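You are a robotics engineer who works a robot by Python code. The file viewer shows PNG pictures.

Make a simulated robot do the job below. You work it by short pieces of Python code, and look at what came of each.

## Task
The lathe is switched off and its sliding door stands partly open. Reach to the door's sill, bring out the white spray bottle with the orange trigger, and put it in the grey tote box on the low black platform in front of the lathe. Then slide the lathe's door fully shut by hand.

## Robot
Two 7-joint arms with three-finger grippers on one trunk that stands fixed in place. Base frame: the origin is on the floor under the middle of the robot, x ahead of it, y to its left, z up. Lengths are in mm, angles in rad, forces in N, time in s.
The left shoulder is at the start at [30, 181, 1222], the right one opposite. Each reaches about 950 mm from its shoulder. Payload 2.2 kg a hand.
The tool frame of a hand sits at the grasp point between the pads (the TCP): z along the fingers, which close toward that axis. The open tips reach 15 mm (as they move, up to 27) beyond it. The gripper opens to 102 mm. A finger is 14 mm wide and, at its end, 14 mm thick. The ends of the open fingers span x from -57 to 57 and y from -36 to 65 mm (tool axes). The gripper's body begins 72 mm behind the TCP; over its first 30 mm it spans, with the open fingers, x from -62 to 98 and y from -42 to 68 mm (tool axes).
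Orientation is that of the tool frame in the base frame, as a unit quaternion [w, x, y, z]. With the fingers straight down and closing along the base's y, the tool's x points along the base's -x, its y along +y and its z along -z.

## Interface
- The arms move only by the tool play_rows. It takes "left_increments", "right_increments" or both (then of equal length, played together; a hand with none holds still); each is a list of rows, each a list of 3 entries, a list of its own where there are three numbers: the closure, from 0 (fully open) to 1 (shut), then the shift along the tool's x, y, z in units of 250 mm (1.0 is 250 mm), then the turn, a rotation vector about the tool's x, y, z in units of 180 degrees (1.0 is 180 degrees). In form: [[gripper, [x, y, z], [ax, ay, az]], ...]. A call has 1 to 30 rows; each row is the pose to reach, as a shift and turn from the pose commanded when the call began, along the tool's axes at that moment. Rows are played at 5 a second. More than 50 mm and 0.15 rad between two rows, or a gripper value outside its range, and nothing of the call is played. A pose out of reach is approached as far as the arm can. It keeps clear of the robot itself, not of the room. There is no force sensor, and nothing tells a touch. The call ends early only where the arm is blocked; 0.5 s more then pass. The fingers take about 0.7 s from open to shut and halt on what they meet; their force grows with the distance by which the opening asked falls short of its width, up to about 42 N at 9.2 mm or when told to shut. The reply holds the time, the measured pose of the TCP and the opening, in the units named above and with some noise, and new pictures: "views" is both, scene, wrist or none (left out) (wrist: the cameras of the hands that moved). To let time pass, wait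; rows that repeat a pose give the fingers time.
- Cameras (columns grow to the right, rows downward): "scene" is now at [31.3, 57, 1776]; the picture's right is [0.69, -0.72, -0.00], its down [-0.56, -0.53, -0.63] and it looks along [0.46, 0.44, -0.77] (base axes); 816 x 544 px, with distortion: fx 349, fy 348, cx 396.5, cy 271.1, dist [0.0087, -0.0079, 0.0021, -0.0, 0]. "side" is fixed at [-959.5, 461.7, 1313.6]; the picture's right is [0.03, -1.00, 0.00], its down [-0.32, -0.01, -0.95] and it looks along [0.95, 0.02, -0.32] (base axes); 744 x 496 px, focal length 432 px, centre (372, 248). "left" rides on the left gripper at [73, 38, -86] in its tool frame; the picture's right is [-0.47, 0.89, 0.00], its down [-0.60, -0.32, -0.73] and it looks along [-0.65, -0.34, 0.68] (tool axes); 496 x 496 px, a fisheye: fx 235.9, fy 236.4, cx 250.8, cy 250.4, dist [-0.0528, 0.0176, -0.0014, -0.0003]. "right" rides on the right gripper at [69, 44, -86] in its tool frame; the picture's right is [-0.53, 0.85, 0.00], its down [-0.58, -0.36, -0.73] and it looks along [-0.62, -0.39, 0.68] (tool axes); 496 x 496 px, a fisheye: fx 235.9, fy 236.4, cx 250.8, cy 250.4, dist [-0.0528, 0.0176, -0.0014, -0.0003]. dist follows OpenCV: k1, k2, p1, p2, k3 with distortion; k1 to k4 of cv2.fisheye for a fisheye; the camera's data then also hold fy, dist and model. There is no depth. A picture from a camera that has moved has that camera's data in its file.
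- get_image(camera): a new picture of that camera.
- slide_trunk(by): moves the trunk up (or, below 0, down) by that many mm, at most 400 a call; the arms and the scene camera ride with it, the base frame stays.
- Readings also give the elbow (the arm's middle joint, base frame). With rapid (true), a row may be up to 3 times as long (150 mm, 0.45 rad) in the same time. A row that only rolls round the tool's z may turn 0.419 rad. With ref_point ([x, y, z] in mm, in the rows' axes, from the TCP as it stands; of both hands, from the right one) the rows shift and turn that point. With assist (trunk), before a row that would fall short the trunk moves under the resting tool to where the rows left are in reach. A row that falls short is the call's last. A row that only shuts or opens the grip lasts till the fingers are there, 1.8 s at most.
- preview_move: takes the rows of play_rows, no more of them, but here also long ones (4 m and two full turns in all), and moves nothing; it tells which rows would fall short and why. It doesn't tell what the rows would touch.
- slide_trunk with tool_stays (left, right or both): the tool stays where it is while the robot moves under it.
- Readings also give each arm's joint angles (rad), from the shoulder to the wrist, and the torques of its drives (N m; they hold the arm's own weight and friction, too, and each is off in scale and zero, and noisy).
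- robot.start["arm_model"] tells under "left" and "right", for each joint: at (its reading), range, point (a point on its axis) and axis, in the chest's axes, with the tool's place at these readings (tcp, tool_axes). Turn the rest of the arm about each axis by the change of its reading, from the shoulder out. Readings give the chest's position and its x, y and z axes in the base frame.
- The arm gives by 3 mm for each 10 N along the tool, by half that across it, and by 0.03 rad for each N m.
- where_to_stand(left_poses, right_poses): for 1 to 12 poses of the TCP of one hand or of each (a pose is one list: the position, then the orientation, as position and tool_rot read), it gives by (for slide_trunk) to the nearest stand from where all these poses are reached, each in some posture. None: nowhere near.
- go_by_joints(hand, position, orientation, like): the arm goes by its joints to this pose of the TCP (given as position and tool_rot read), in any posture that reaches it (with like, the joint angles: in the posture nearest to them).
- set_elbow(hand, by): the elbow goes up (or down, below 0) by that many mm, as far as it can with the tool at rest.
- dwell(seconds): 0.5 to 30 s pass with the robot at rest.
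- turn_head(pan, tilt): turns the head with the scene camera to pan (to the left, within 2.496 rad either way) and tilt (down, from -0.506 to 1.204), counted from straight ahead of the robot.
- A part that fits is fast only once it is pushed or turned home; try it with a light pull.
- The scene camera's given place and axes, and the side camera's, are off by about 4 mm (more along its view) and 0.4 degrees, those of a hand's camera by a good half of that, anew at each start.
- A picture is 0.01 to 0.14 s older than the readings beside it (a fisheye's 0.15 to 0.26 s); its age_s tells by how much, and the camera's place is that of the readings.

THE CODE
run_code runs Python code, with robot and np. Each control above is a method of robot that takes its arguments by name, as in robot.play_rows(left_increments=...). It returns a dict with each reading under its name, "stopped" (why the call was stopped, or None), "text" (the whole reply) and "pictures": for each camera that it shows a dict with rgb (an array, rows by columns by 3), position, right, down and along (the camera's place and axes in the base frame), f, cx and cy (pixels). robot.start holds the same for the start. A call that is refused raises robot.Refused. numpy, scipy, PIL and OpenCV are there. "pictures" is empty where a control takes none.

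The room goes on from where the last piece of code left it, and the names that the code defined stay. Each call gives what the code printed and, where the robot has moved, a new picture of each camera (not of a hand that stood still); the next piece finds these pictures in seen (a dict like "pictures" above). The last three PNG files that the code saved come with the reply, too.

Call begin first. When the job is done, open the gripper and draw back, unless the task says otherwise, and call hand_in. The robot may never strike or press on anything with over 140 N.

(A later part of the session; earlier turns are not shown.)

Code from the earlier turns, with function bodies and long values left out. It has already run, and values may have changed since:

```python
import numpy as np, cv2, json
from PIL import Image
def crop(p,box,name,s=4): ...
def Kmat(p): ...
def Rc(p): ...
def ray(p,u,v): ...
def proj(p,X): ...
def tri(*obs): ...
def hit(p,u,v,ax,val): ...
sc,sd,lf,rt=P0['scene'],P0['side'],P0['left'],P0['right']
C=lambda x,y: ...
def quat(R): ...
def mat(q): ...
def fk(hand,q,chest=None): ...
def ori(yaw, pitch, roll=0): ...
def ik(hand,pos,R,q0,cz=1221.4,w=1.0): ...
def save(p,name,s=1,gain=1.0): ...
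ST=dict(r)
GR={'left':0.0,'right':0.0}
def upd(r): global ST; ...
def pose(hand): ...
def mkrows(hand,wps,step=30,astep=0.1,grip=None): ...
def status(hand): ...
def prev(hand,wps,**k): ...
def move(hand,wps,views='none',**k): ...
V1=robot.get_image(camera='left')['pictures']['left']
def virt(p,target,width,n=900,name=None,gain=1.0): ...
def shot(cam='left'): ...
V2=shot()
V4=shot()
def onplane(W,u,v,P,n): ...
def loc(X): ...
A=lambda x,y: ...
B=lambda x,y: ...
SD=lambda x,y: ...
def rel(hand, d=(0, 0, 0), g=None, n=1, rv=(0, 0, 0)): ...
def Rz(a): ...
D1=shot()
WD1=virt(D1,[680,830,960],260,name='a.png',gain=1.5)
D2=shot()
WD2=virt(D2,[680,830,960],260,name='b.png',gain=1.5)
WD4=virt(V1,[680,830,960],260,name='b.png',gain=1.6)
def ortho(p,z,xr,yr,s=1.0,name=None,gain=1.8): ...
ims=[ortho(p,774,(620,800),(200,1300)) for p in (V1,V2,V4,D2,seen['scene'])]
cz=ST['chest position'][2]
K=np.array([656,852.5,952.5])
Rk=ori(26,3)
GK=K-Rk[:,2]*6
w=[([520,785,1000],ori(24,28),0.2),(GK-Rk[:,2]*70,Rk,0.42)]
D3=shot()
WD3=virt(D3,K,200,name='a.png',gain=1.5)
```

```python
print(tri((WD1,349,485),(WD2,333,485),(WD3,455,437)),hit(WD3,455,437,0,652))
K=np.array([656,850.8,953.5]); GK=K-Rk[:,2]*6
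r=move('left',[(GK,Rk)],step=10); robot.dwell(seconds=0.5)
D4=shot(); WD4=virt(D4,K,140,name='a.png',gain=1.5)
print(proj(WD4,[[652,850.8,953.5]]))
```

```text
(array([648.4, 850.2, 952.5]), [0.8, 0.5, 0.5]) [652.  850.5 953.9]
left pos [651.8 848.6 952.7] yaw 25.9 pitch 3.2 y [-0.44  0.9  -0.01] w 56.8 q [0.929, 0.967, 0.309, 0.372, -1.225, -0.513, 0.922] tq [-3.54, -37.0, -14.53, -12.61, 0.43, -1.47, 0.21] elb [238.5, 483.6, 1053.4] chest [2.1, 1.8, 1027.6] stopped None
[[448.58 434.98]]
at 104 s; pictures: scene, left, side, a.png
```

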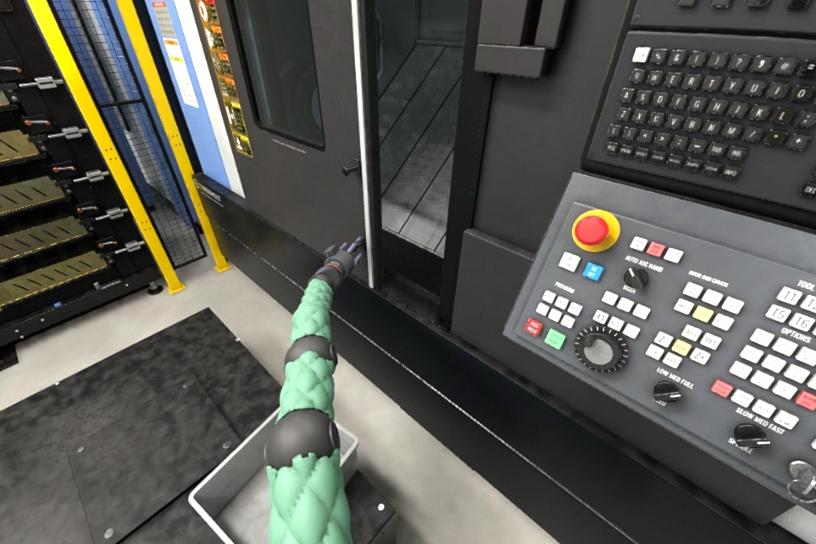

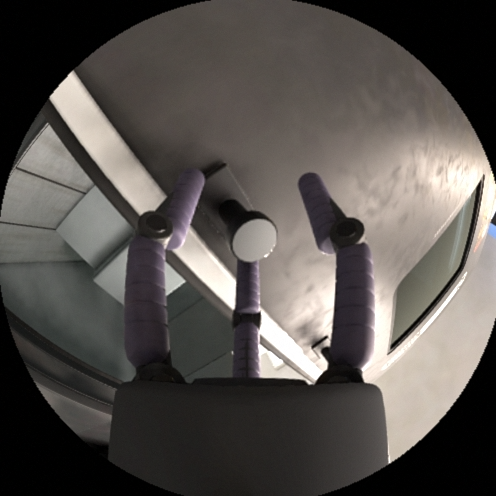

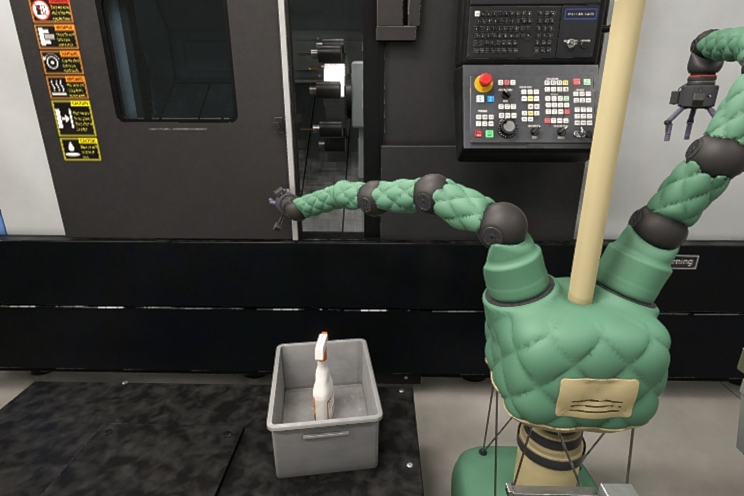

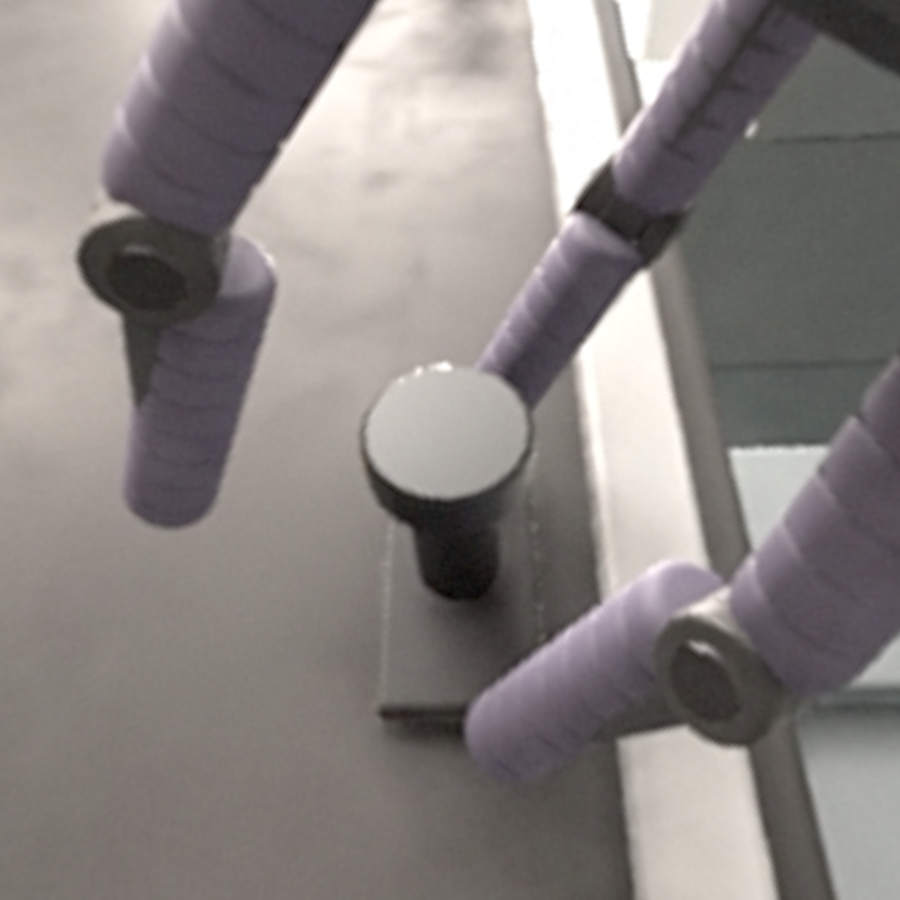

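```python
SDD=shot('side')
rel('left',g=0.7,n=4)
rel('left',g=1.0,n=4)
upd(robot.dwell(seconds=0.5)); status('left')
PK,RK=pose('left')
for i in range(3): rel('left',(0,-10,0),n=3)
D5=shot(); WD5=virt(D5,K+[0,-30,0],140,name='a.png',gain=1.5)
```

```text
left pos [652.6 850.1 954.5] yaw 26.1 pitch 2.9 y [-0.44  0.9  -0.  ] w 28.4 q [0.929, 0.967, 0.311, 0.368, -1.22, -0.515, 0.916] tq [-2.83, -35.89, -13.34, -10.56, 0.31, -0.97, 0.24] elb [234.1, 482.2, 1050.9] chest [2.0, 1.6, 1027.7] stopped None
left pos [651.7 847.8 954.1] yaw 25.9 pitch 2.7 y [-0.44  0.9  -0.  ] w 24.7 q [0.927, 0.97, 0.305, 0.367, -1.222, -0.517, 0.916] tq [-0.89, -33.46, -13.1, -9.84, 0.13, -0.08, 0.3] elb [236.7, 483.1, 1053.2] chest [1.5, 1.0, 1029.1] stopped None
left pos [651.7 847.8 954.1] yaw 25.9 pitch 2.7 y [-0.44  0.9  -0.  ] w 24.7 q [0.927, 0.97, 0.305, 0.367, -1.22, -0.517, 0.916] tq [-1.06, -33.5, -13.01, -10.43, 0.37, -0.15, 0.2] elb [236.7, 483.1, 1053.2] chest [1.5, 1.0, 1029.1] stopped None
left pos [651.7 847.7 954.1] yaw 26.0 pitch 2.6 y [-0.44  0.9  -0.  ] w 24.7 q [0.925, 0.932, 0.351, 0.374, -1.194, -0.52, 0.887] tq [-7.1, -31.98, -10.55, -7.22, -0.49, -4.39, 0.15] elb [234.6, 483.3, 1056.7] chest [3.7, 3.7, 1028.4] stopped None
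left pos [651.8 833.9 955.4] yaw 26.0 pitch 2.8 y [-0.44  0.9  -0.  ] w 24.7 q [0.915, 0.846, 0.461, 0.384, -1.127, -0.522, 0.812] tq [-6.97, -32.4, -11.92, -8.2, -0.46, -4.38, 0.2] elb [232.5, 475.2, 1067.3] chest [3.3, 3.5, 1028.6] stopped None
left pos [652.1 825.2 954.1] yaw 26.0 pitch 2.8 y [-0.44  0.9  -0.  ] w 24.7 q [0.906, 0.791, 0.531, 0.393, -1.084, -0.524, 0.761] tq [-6.41, -31.85, -11.33, -7.76, -0.52, -4.36, 0.28] elb [228.5, 470.6, 1075.6] chest [3.4, 3.5, 1028.6] stopped None
at 111 s; pictures: scene, left, side, a.png
```

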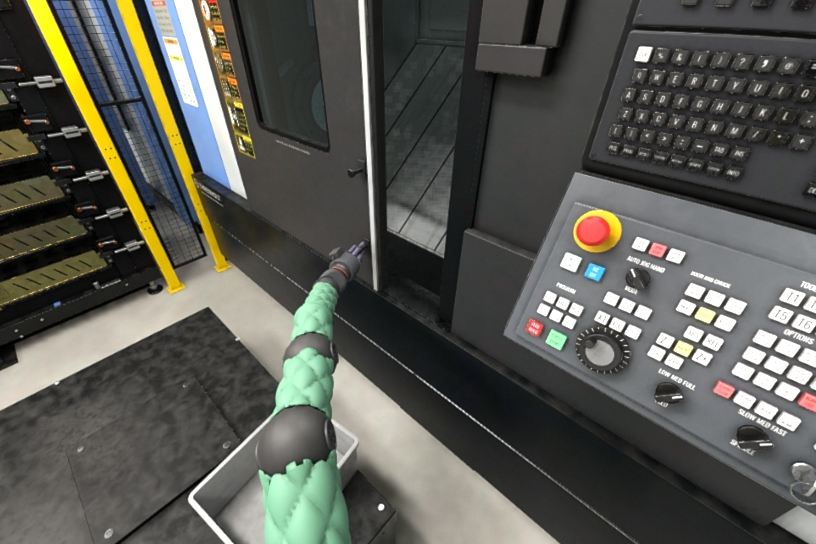

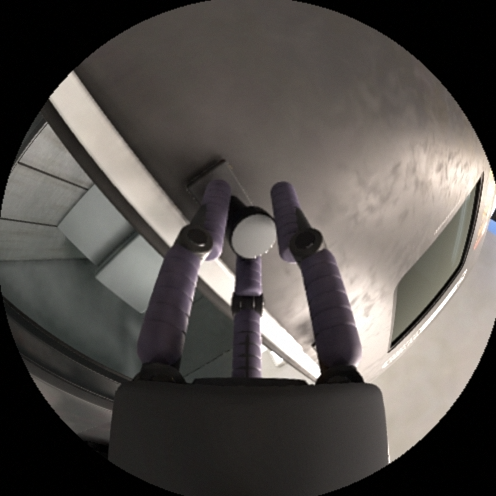

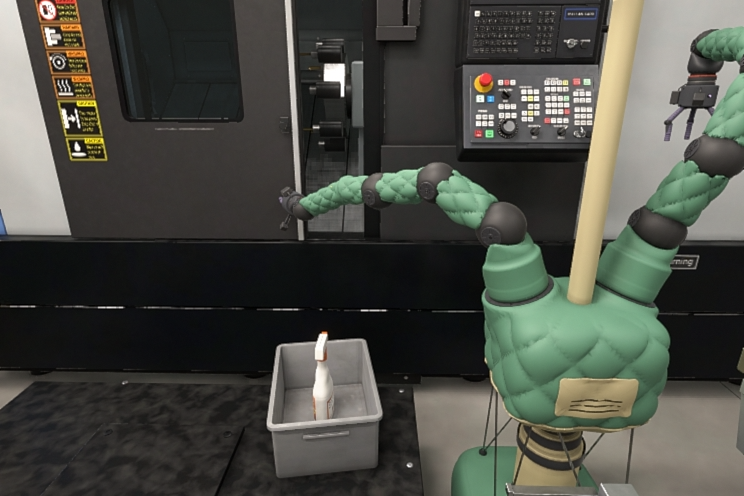

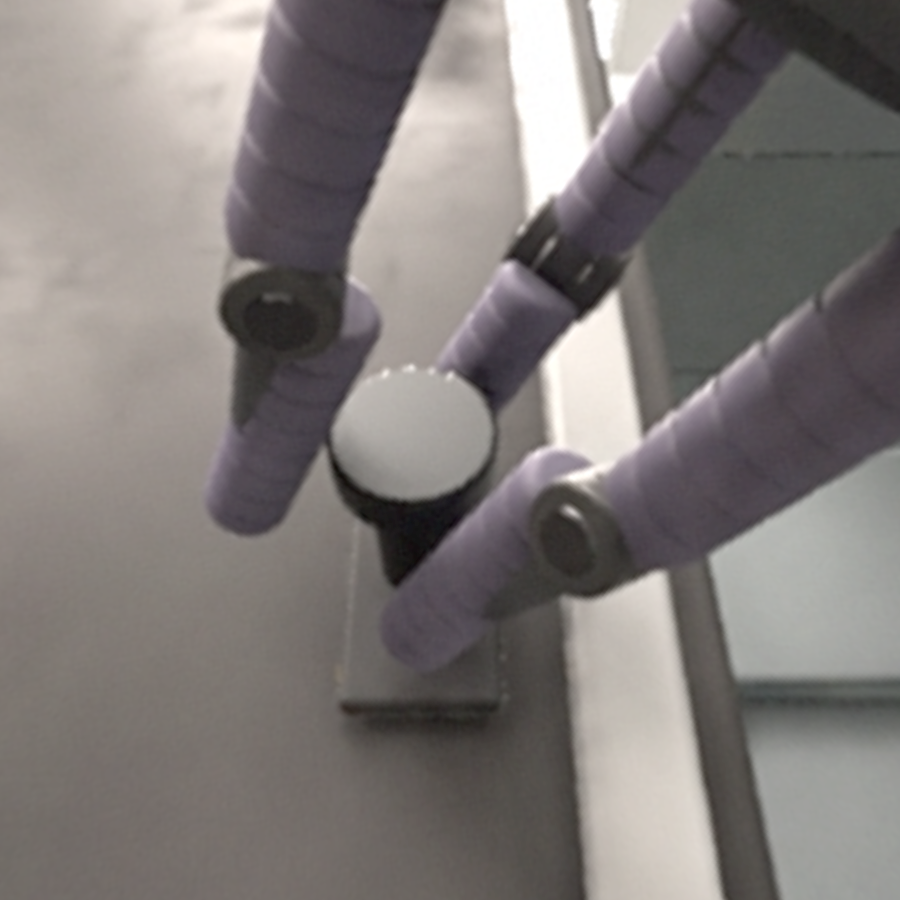

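```python
for i in range(4):
    r=rel('left',(0,-58,0),n=8,rv=(0,0,np.radians(-3)))
    if r['stopped']: break
D6=shot(); save(D6,'a.png',2,1.5)
virt(shot('side'),[700,520,1000],600,name='b.png',gain=1.8);
```

```text
left pos [651.9 765.7 955.2] yaw 23.8 pitch 3.3 y [-0.4   0.92 -0.01] w 24.0 q [0.864, 0.545, 0.829, 0.443, -0.967, -0.559, 0.614] tq [-7.67, -30.67, -11.95, -8.34, -0.86, -5.22, 0.07] elb [217.5, 441.1, 1106.0] chest [1.9, 1.9, 1031.5] stopped None
left pos [650.7 705.  956. ] yaw 20.9 pitch 3.0 y [-0.36  0.93 -0.01] w 24.4 q [0.822, 0.354, 1.021, 0.539, -0.876, -0.618, 0.492] tq [-5.45, -27.36, -11.11, -7.43, -0.84, -4.09, 0.1] elb [202.9, 415.4, 1132.8] chest [3.2, 2.2, 1030.7] stopped None
left pos [650.8 648.2 954.6] yaw 18.1 pitch 3.1 y [-0.31  0.95 -0.01] w 24.4 q [0.775, 0.199, 1.178, 0.602, -0.827, -0.648, 0.421] tq [-6.98, -24.86, -10.85, -6.52, -1.18, -4.46, 0.18] elb [194.7, 390.3, 1148.4] chest [2.3, 2.4, 1029.6] stopped None
left pos [649.3 592.7 955.1] yaw 14.9 pitch 3.2 y [-0.26  0.97 -0.01] w 23.8 q [0.723, 0.072, 1.283, 0.695, -0.784, -0.682, 0.349] tq [-7.57, -20.49, -9.54, -5.43, -1.48, -4.0, 0.19] elb [180.0, 372.6, 1165.5] chest [1.8, 2.1, 1029.6] stopped None
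at 120 s; pictures: scene, left, side, a.png, b.png
```

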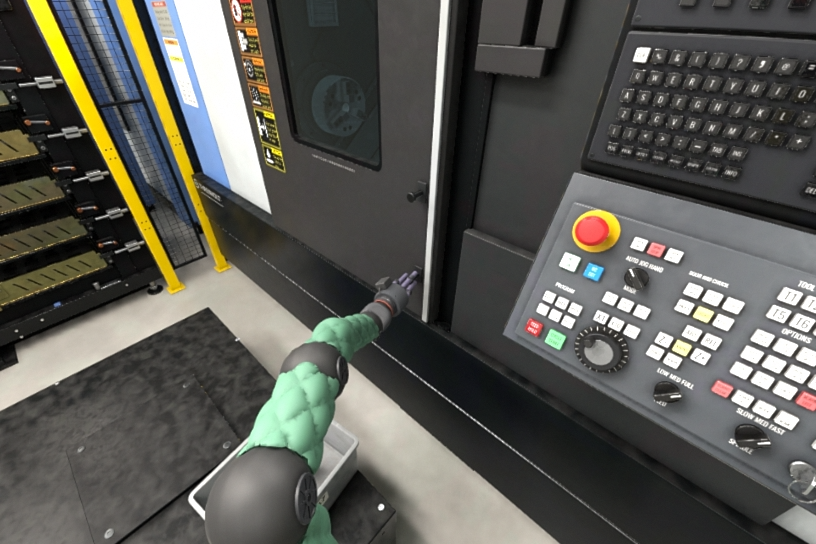

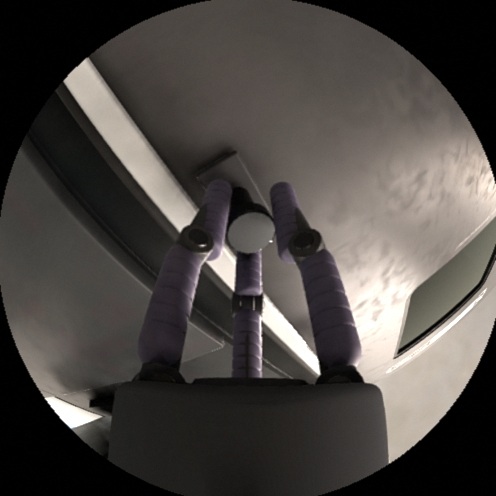

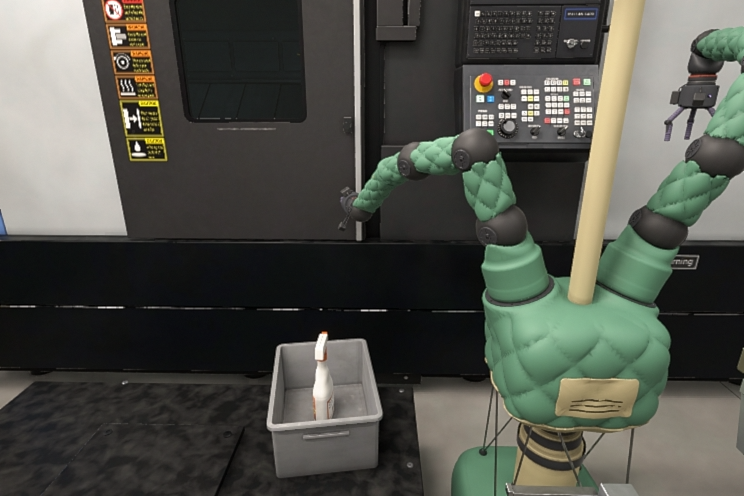

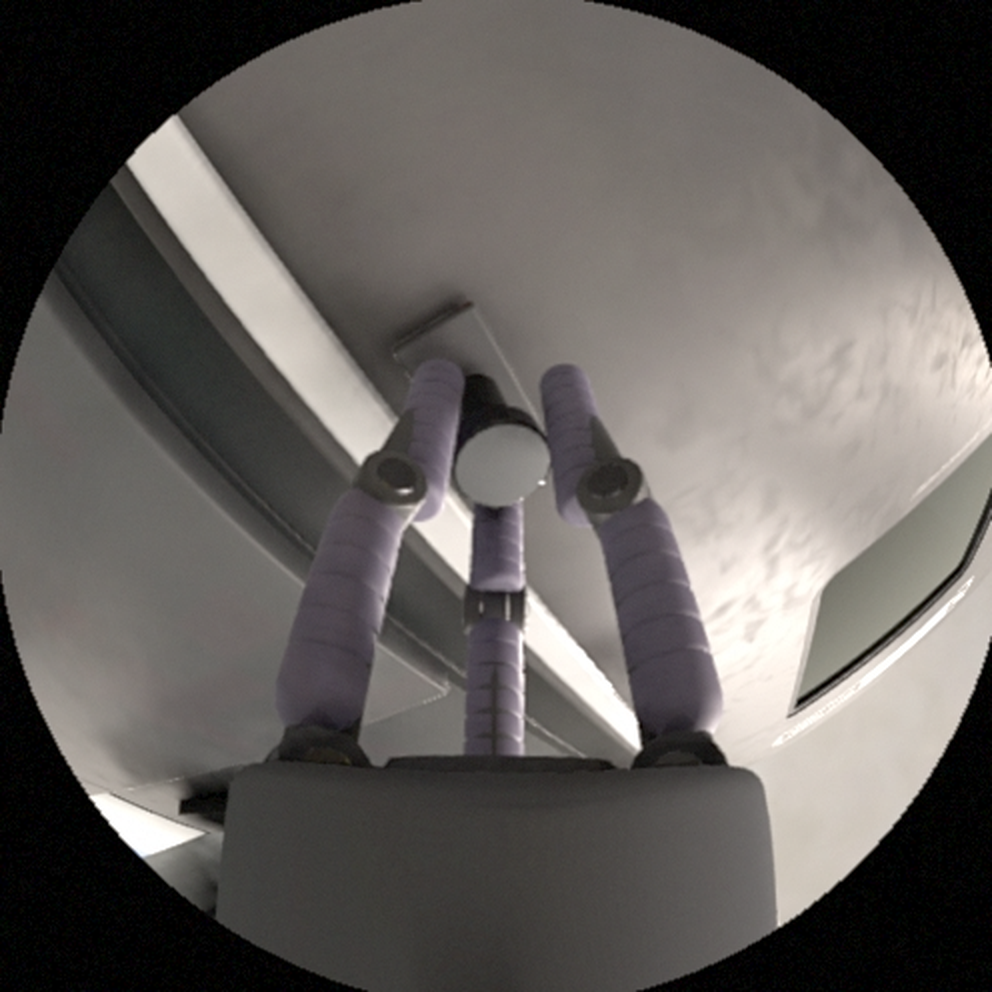

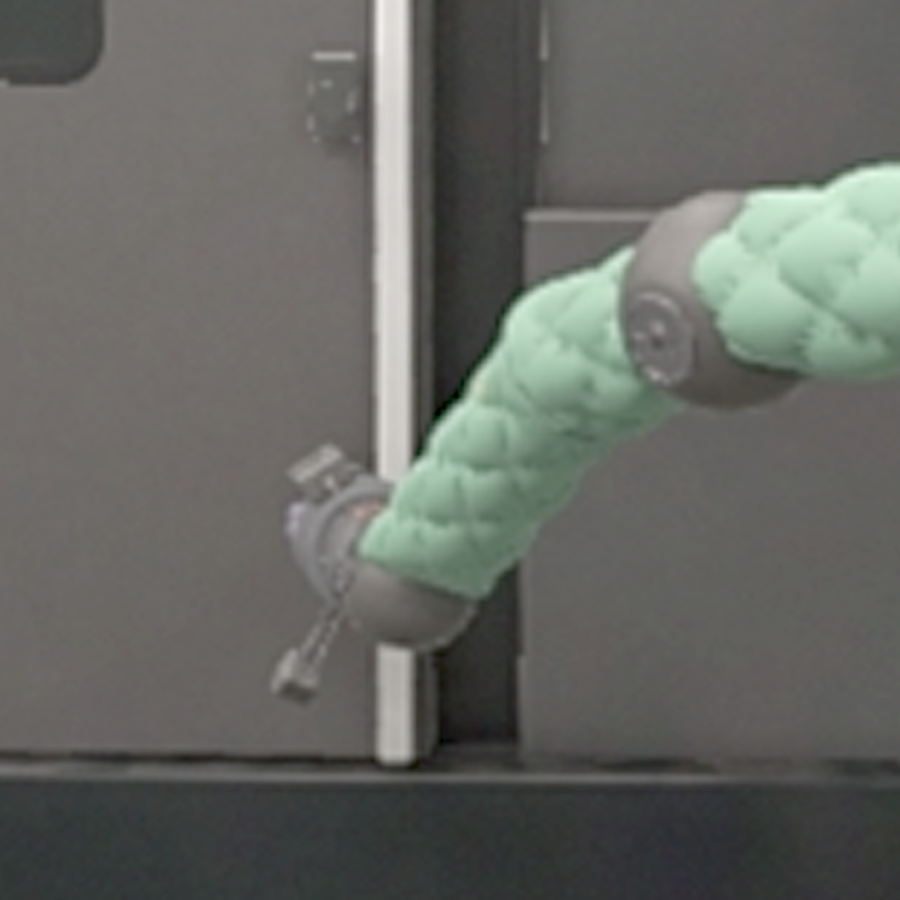

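```python
def relq(hand,d,n=2):
    p,R=pose(hand); g=GR[hand]
    rows=[[float(g),(R.T@np.array(d,float)*i/n/250).tolist(),[0,0,0]] for i in range(1,n+1)]
    return upd(robot.play_rows(**{hand+'_increments':rows}))
y0=pose('left')[0][1]; cmd=0
for i in range(18):
    r=relq('left',(0,-5,0)); cmd+=5
    p=pose('left')[0]; t=ST['left_joint torques']
    print(cmd,p,'lag %.1f'%(cmd-(y0-p[1])),t,ST['left_grip_width'],r['stopped'])
    if r['stopped'] or t[0]<-18 or cmd-(y0-p[1])>8: break
D7=shot(); save(D7,'a.png',2,1.5)
virt(shot('side'),[700,520,1000],600,name='b.png',gain=1.8);
```

```text
5 [649.3 592.7 955.1] lag 5.0 [-9.96, -19.99, -7.58, -2.86, -1.87, -4.58, 0.08] 23.8 None
10 [650.  585.8 955. ] lag 3.1 [-9.62, -19.6, -8.62, -3.64, -1.88, -4.14, 0.32] 23.8 None
15 [649.5 581.6 955. ] lag 3.9 [-9.39, -20.63, -8.56, -3.51, -1.92, -4.15, 0.27] 23.8 None
20 [648.9 574.1 955.4] lag 1.4 [-8.54, -19.95, -8.48, -3.35, -1.81, -4.07, 0.21] 23.8 None
25 [649.6 571.3 954.9] lag 3.6 [-9.04, -19.68, -8.13, -2.54, -2.11, -4.15, 0.26] 23.8 None
30 [649.7 565.3 956.5] lag 2.6 [-8.39, -18.49, -8.11, -2.59, -2.08, -3.97, 0.23] 23.8 None
35 [647.8 561.9 955.1] lag 4.2 [-8.81, -18.87, -8.01, -3.66, -1.79, -3.72, 0.11] 23.8 None
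40 [649.  555.5 955. ] lag 2.8 [-8.58, -17.29, -7.84, -3.27, -1.82, -3.64, 0.15] 23.8 None
45 [649.6 550.6 956.4] lag 2.9 [-8.62, -18.71, -8.0, -2.96, -1.82, -3.48, 0.13] 23.8 None
50 [648.  547.6 955.1] lag 4.9 [-10.82, -18.19, -7.25, -1.31, -2.48, -4.23, 0.37] 23.8 None
55 [648.  547.6 955.1] lag 9.9 [-14.67, -16.32, -5.22, 0.79, -3.18, -5.2, 0.23] 23.8 None
at 130 s; pictures: scene, left, side, a.png, b.png
```

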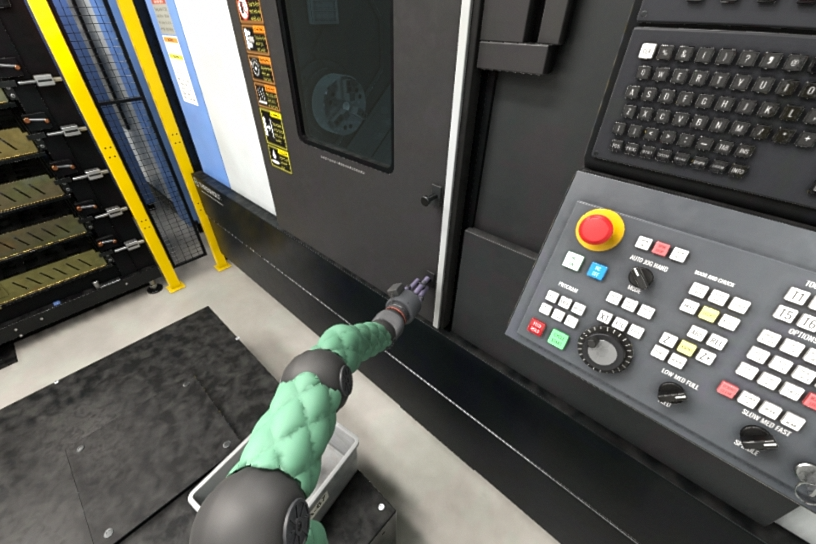

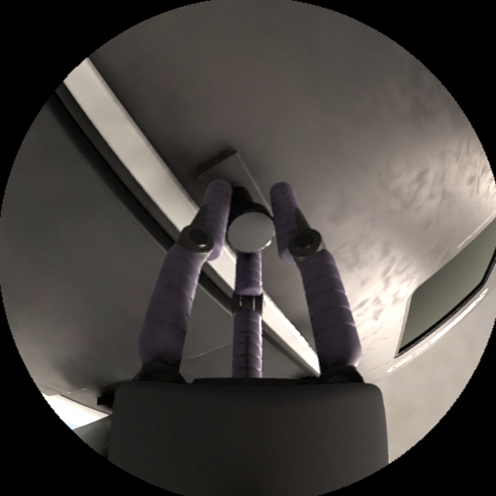

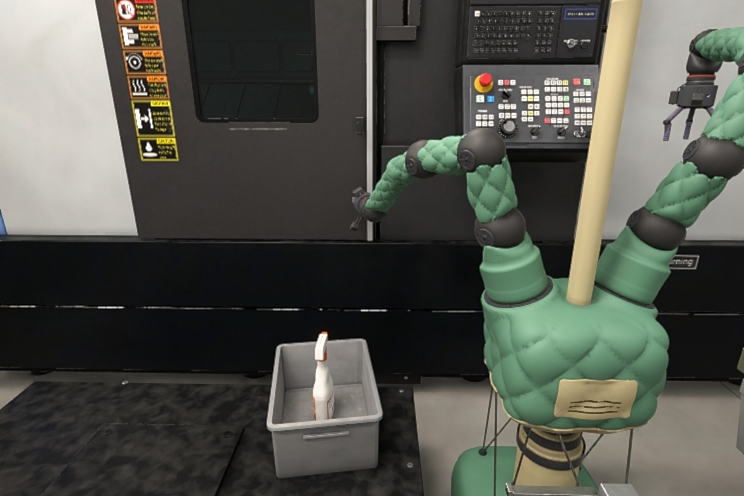

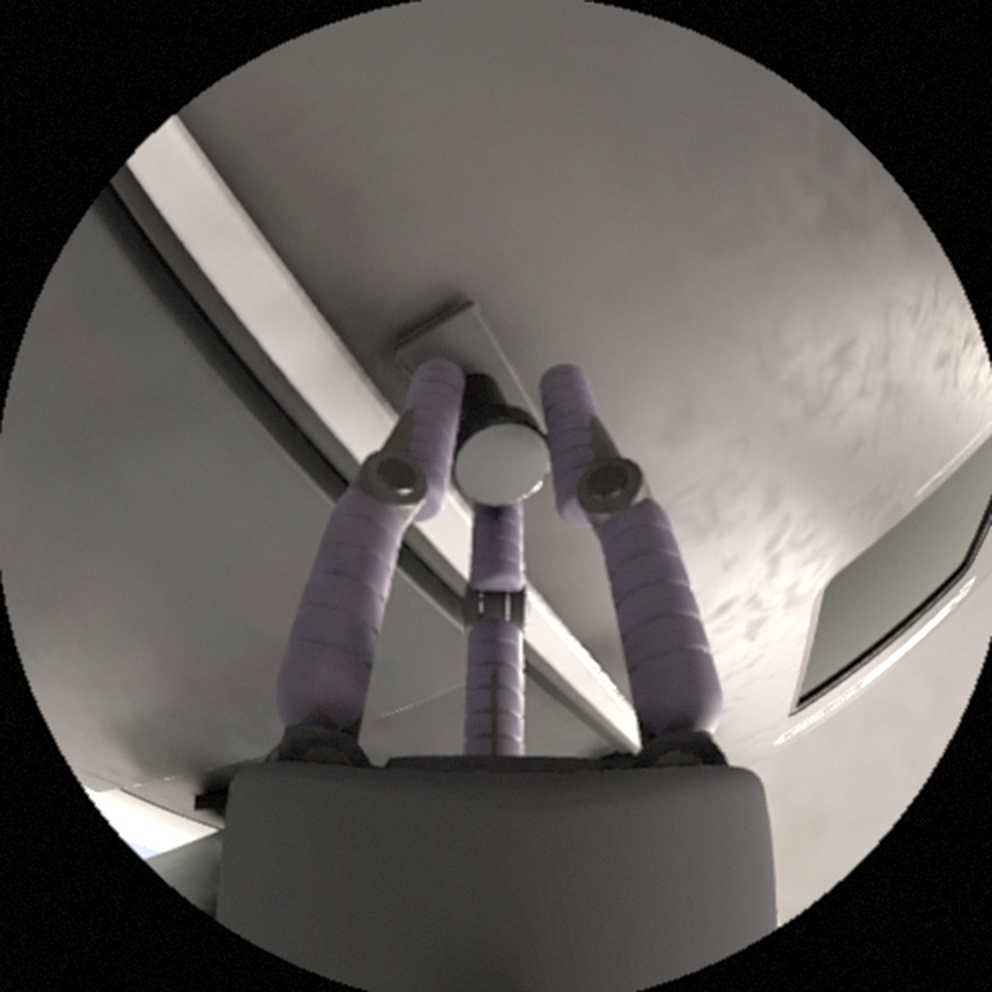

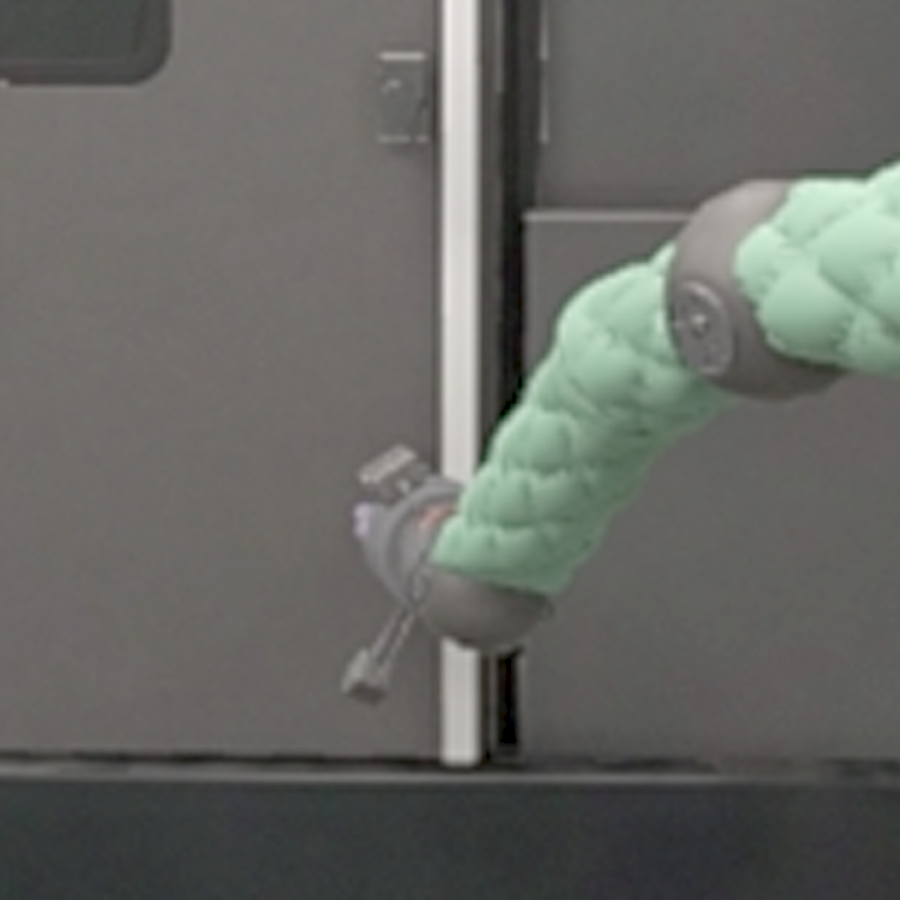

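```python
for i in range(7):
    r=relq('left',(0,-4,0)); cmd+=4
    p=pose('left')[0]; t=ST['left_joint torques']
    print(cmd,p,'lag %.1f'%(cmd-(y0-p[1])),t,ST['left_grip_width'],ST['chest position'],r['stopped'])
    if r['stopped'] or t[0]<-29: break
D8=shot(); save(D8,'a.png',2,1.5)
virt(shot('side'),[700,520,1000],600,name='b.png',gain=1.8);
```

```text
59 [648.  547.5 955.1] lag 13.8 [-19.41, -15.96, -3.84, 2.6, -4.09, -6.62, 0.15] 23.8 [3.1, 6.6, 1026.2] None
63 [648.  547.4 955.1] lag 17.7 [-23.15, -13.69, -2.5, 3.78, -4.87, -7.34, 0.16] 24.2 [3.4, 7.0, 1025.5] None
67 [648.  547.3 955.1] lag 21.6 [-26.73, -14.12, -1.46, 6.13, -5.72, -8.63, 0.26] 24.2 [4.1, 8.6, 1024.3] None
71 [648.1 547.4 955.2] lag 25.7 [-10.21, -24.14, -11.74, -7.58, -1.63, -5.38, 0.21] 24.2 [1.9, 0.7, 1026.1] stopped in row 2 (left hand): the arm was blocked; the commanded pose is now the measured one
at 133 s; pictures: scene, right, left, side, a.png, b.png
```

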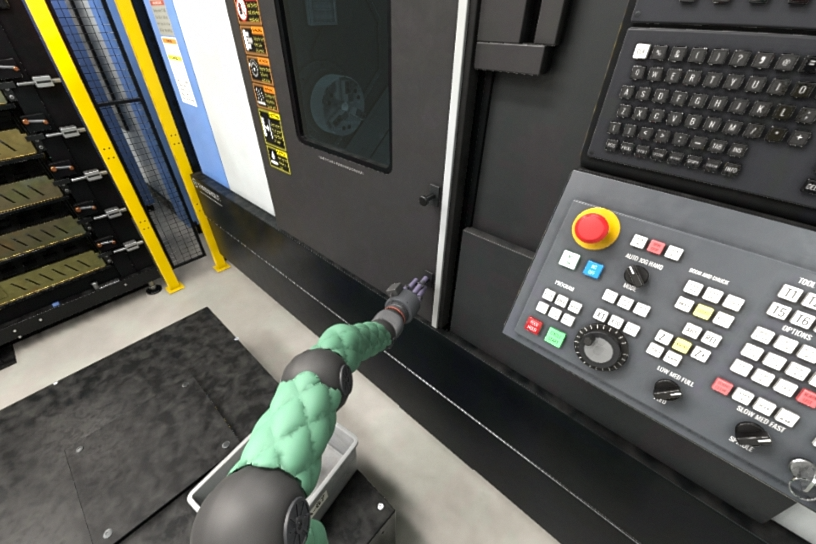

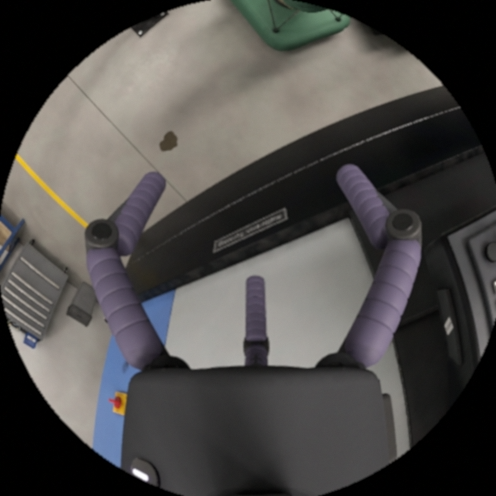

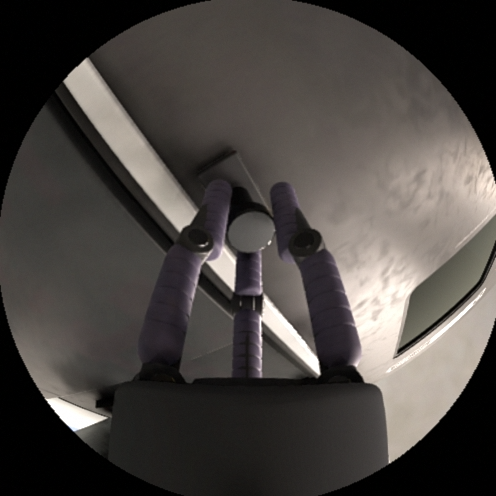

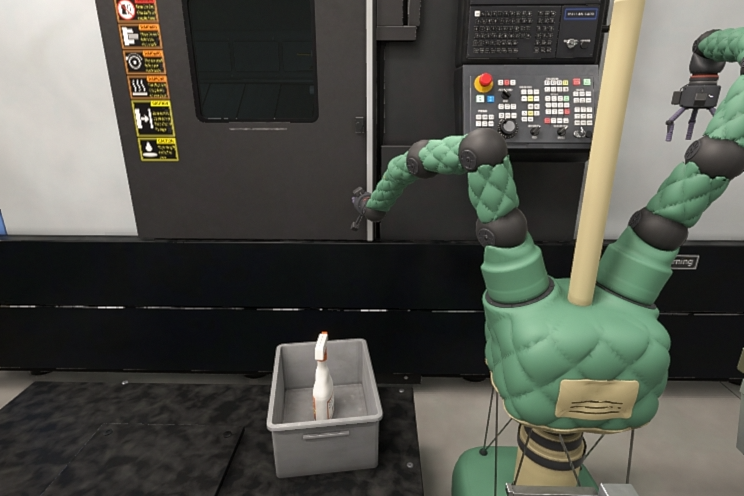

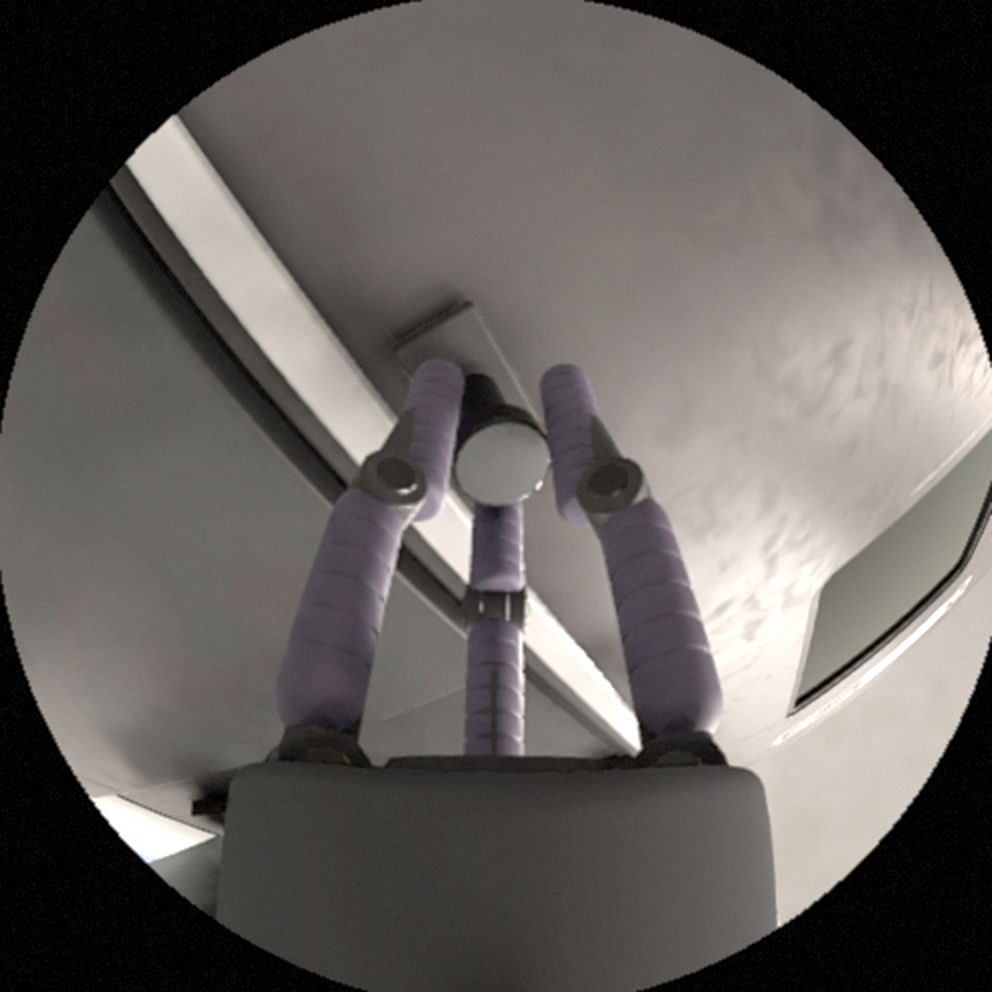

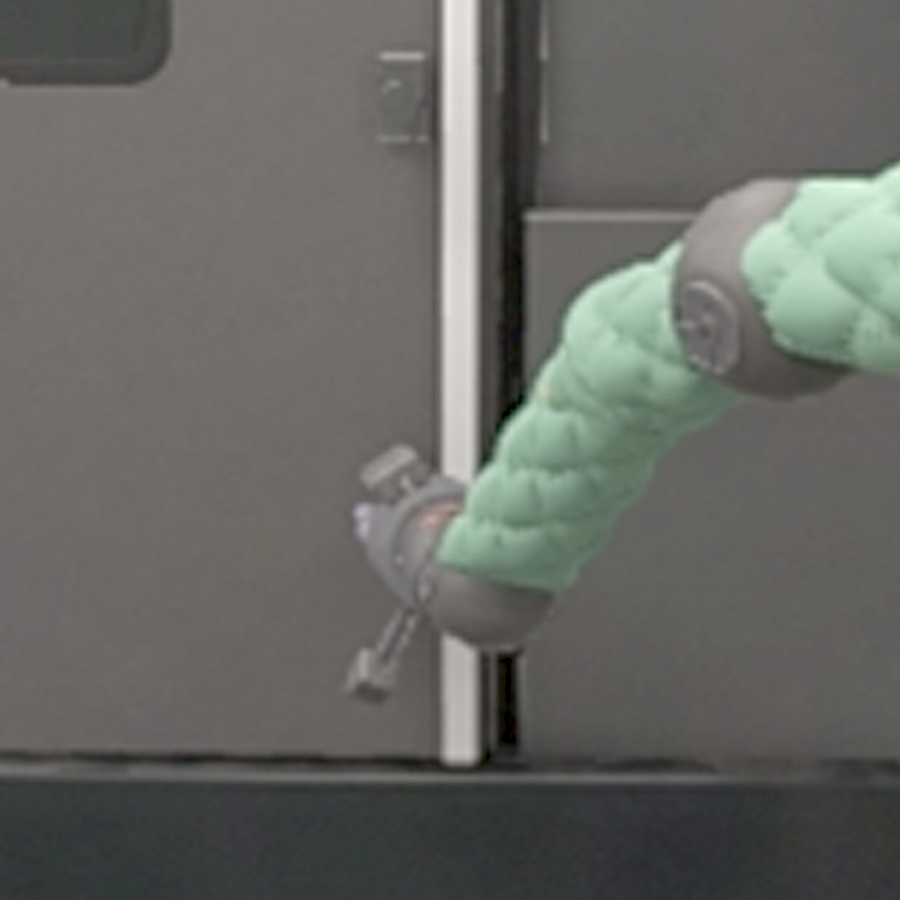

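```python
rel('left',g=0.7,n=3)
rel('left',g=0.42,n=4)
p,R=pose('left')
rel('left',-R[:,2]*90,n=7)
w=[([560,450,900],ori(10,25),0.0)]
prev('left',w)
r=move('left',w,step=20); robot.dwell(seconds=0.5)
E1=shot(); virt(E1,[715,485,820],260,name='a.png',gain=2.0)
virt(shot('side'),[700,520,1150],1000,name='b.png',gain=1.8)
r=upd(robot.turn_head(pan=0.7,tilt=0.1)); E2=r['pictures']['scene']
virt(E2,[715,500,1950],600,name='c.png',gain=1.6);
```

```text
left pos [648.7 545.1 957.9] yaw 15.6 pitch 2.9 y [-0.27  0.96 -0.01] w 29.3 q [0.651, -0.054, 1.401, 0.745, -0.634, -0.677, 0.209] tq [-4.09, -23.17, -12.36, -9.0, -0.32, -2.83, 0.16] elb [173.6, 349.0, 1171.1] chest [1.4, 0.2, 1026.2] stopped None
left pos [648.3 543.9 957.7] yaw 15.6 pitch 3.1 y [-0.27  0.96 -0.01] w 56.6 q [0.649, -0.059, 1.403, 0.75, -0.634, -0.672, 0.209] tq [-2.37, -23.22, -13.13, -10.22, 0.05, -2.51, 0.21] elb [172.4, 345.8, 1169.6] chest [1.5, -0.3, 1026.6] stopped None
left pos [561.2 521.2 961.6] yaw 15.5 pitch 3.0 y [-0.27  0.96 -0.01] w 56.6 q [0.733, -0.337, 1.438, 1.129, -0.651, -0.822, 0.169] tq [-1.33, -18.1, -13.4, -9.44, 0.02, -2.76, 0.11] elb [122.1, 335.1, 1214.9] chest [1.5, 1.4, 1028.5] stopped None
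4 rows
every row is in reach
left pos [560.8 449.6 897.9] yaw 9.7 pitch 24.8 y [-0.17  0.99  0.  ] w 99.2 q [0.62, -0.367, 1.361, 1.281, -0.723, -0.443, 0.194] tq [-1.91, -16.34, -12.31, -9.44, 0.06, -2.29, 0.17] elb [120.6, 326.3, 1238.0] chest [1.5, 1.1, 1028.4] stopped None
at 143 s; pictures: scene, left, side, a.png, b.png, c.png
```

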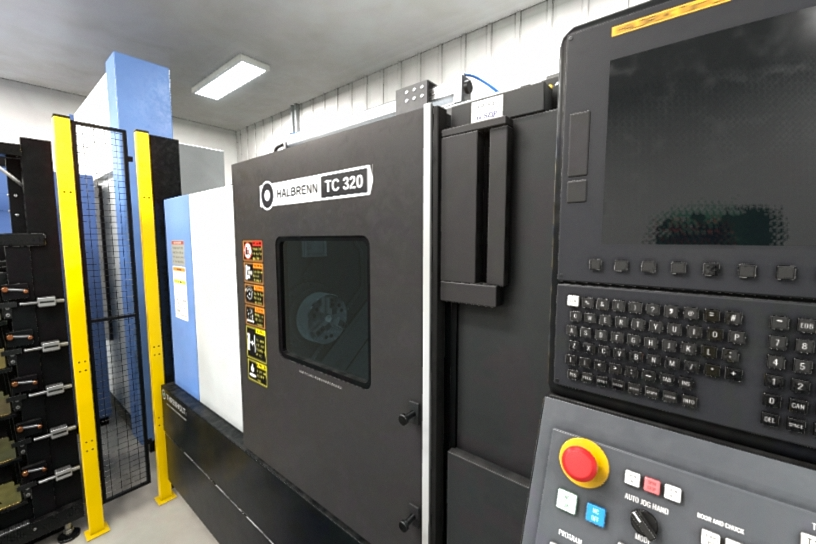

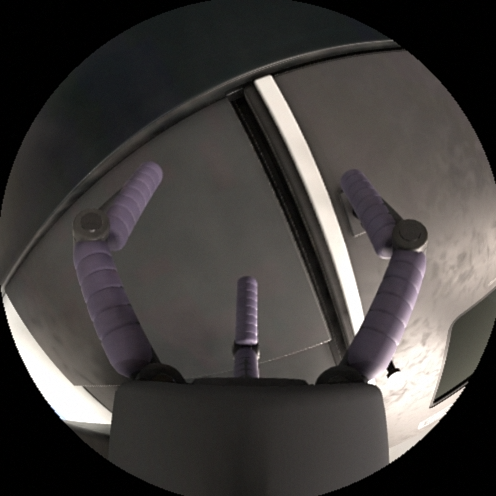

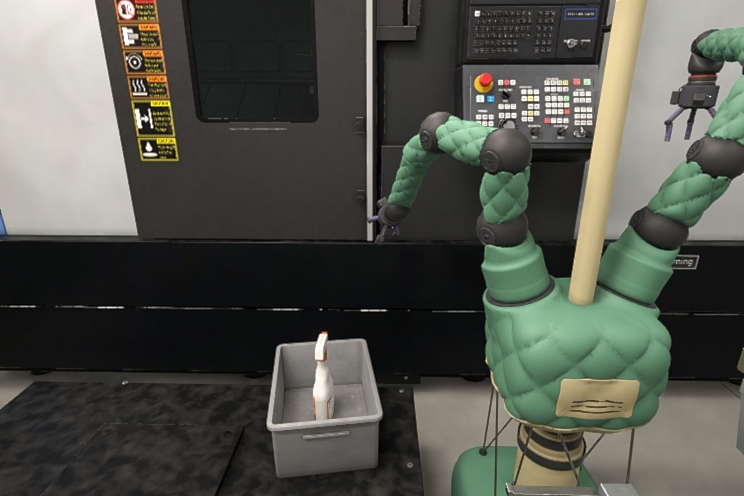

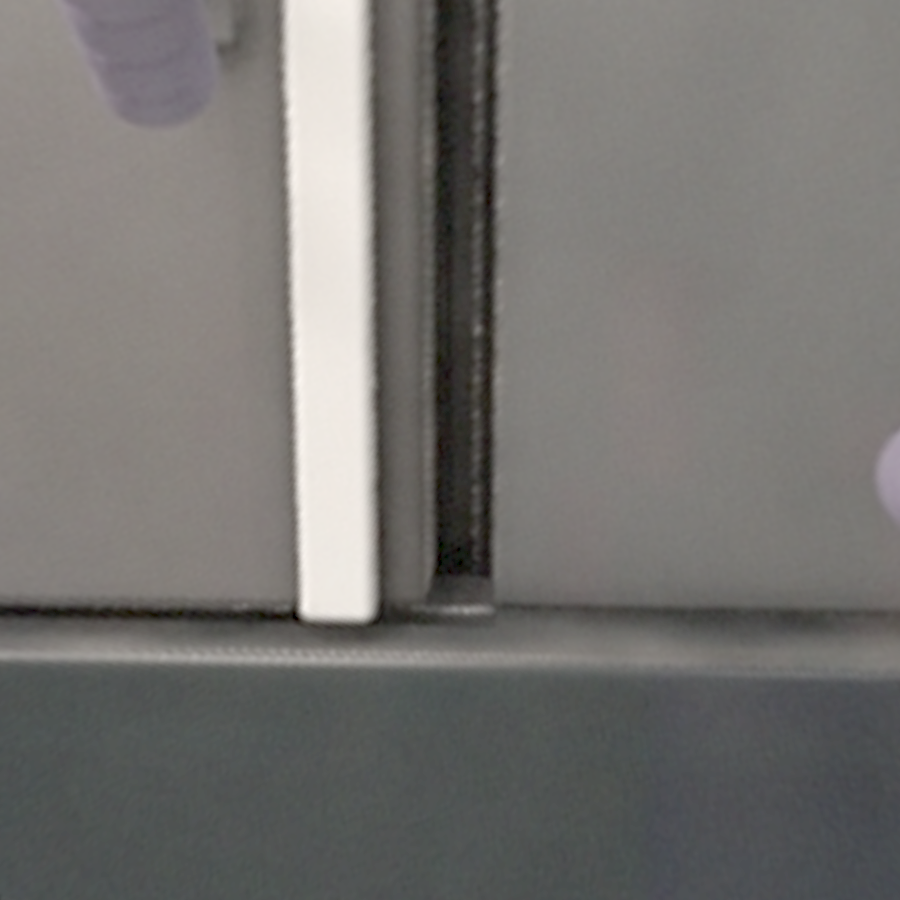

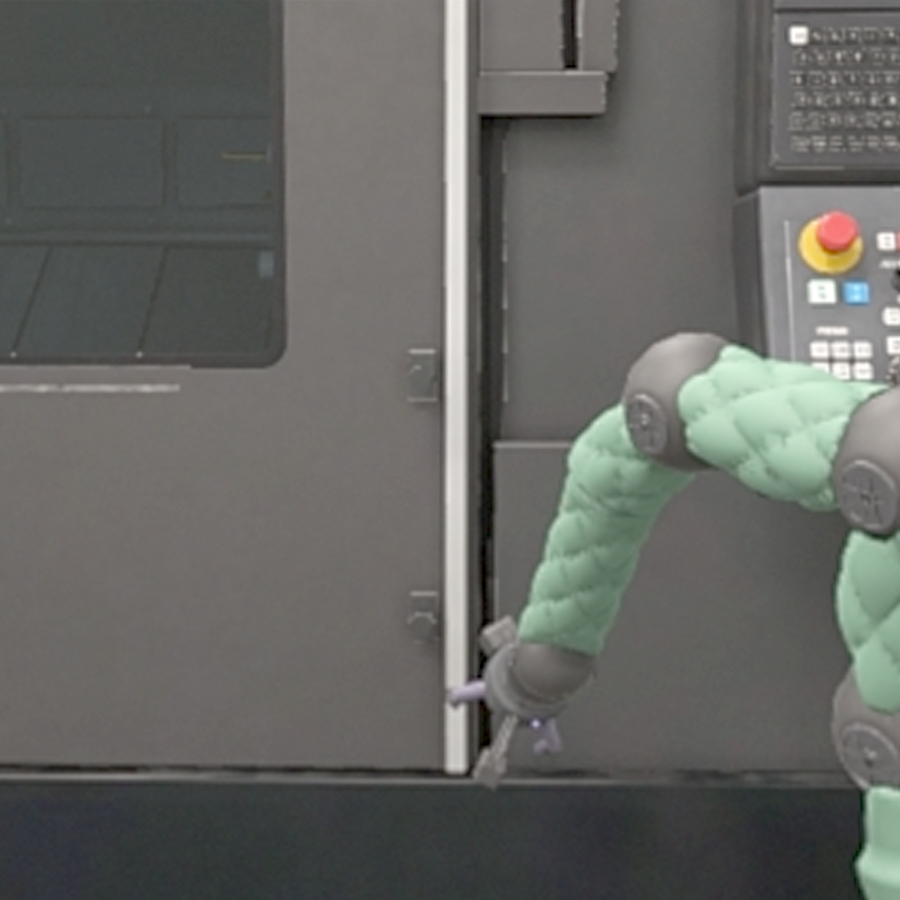

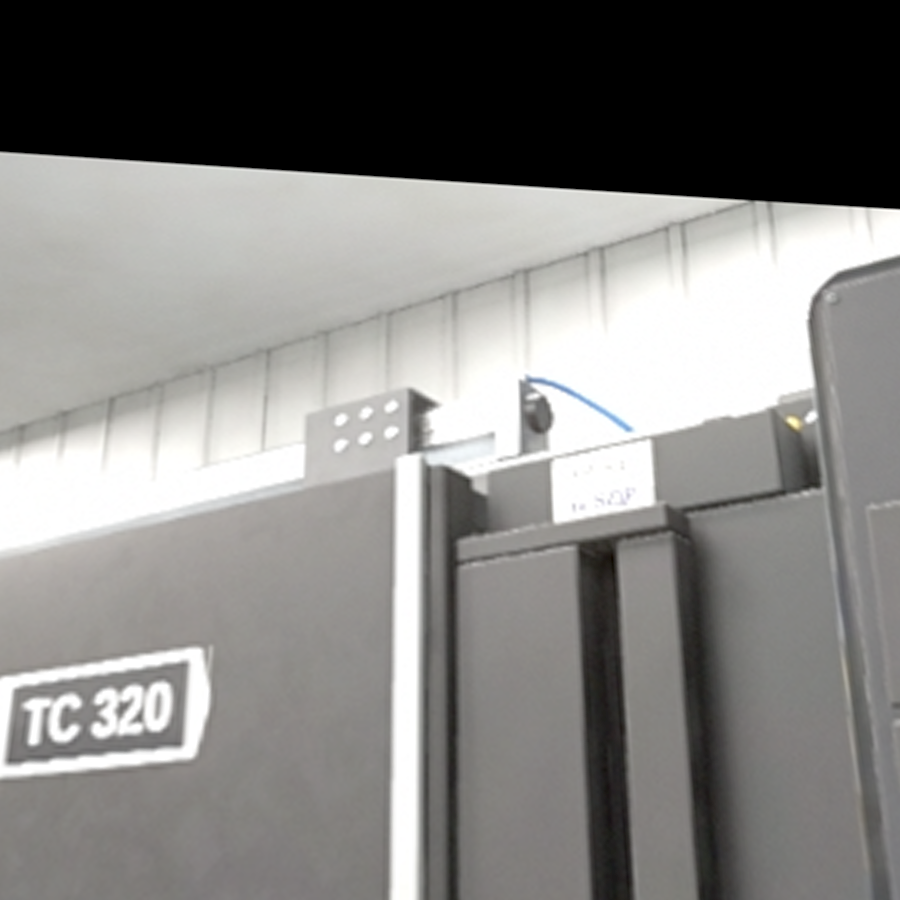

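```python
w=[([400,480,1020],ori(10,20),0.0)]
prev('left',w)
r=move('left',w,step=25)
robot.dwell(seconds=2)
r=upd(robot.turn_head(pan=1.0,tilt=0.8))
F=shot('side')
print('strip now',hit(WD if False else virt(F,[700,520,1000],600,name='b.png',gain=1.8),460,300,0,692))
g=lambda p:np.asarray(p['rgb']).astype(float).mean(2)
row=g(F)[55:100].mean(0); u=np.arange(360,382); wgt=np.clip(row[u]-90,0,None); print('strip col',(u*wgt).sum()/wgt.sum())
row=g(seen['side'])[55:100].mean(0); wgt=np.clip(row[u]-90,0,None); print('before',(u*wgt).sum()/wgt.sum())
a=np.asarray(sd['rgb'])[320:490,250:400]; b=np.asarray(F['rgb'])[320:490,250:400]
Image.fromarray(np.hstack([a,b]).astype(np.uint8)).resize((1200,680),Image.LANCZOS).save('a.png')
```

```text
7 rows
every row is in reach
left pos [ 399.3  480.3 1022.1] yaw 10.5 pitch 20.3 y [-0.18  0.98  0.01] w 99.2 q [0.949, -0.733, 0.979, 1.887, -1.278, -0.665, 0.637] tq [0.03, -9.17, -11.46, -9.5, 0.26, -1.85, 0.3] elb [7.1, 254.2, 1331.2] chest [0.2, 0.4, 1025.9] stopped None
strip now [ 692.   513.2 1101.7]
strip col 368.97278228189185
before 368.9747571904471
at 149 s; pictures: scene, left, side, b.png, a.png
```

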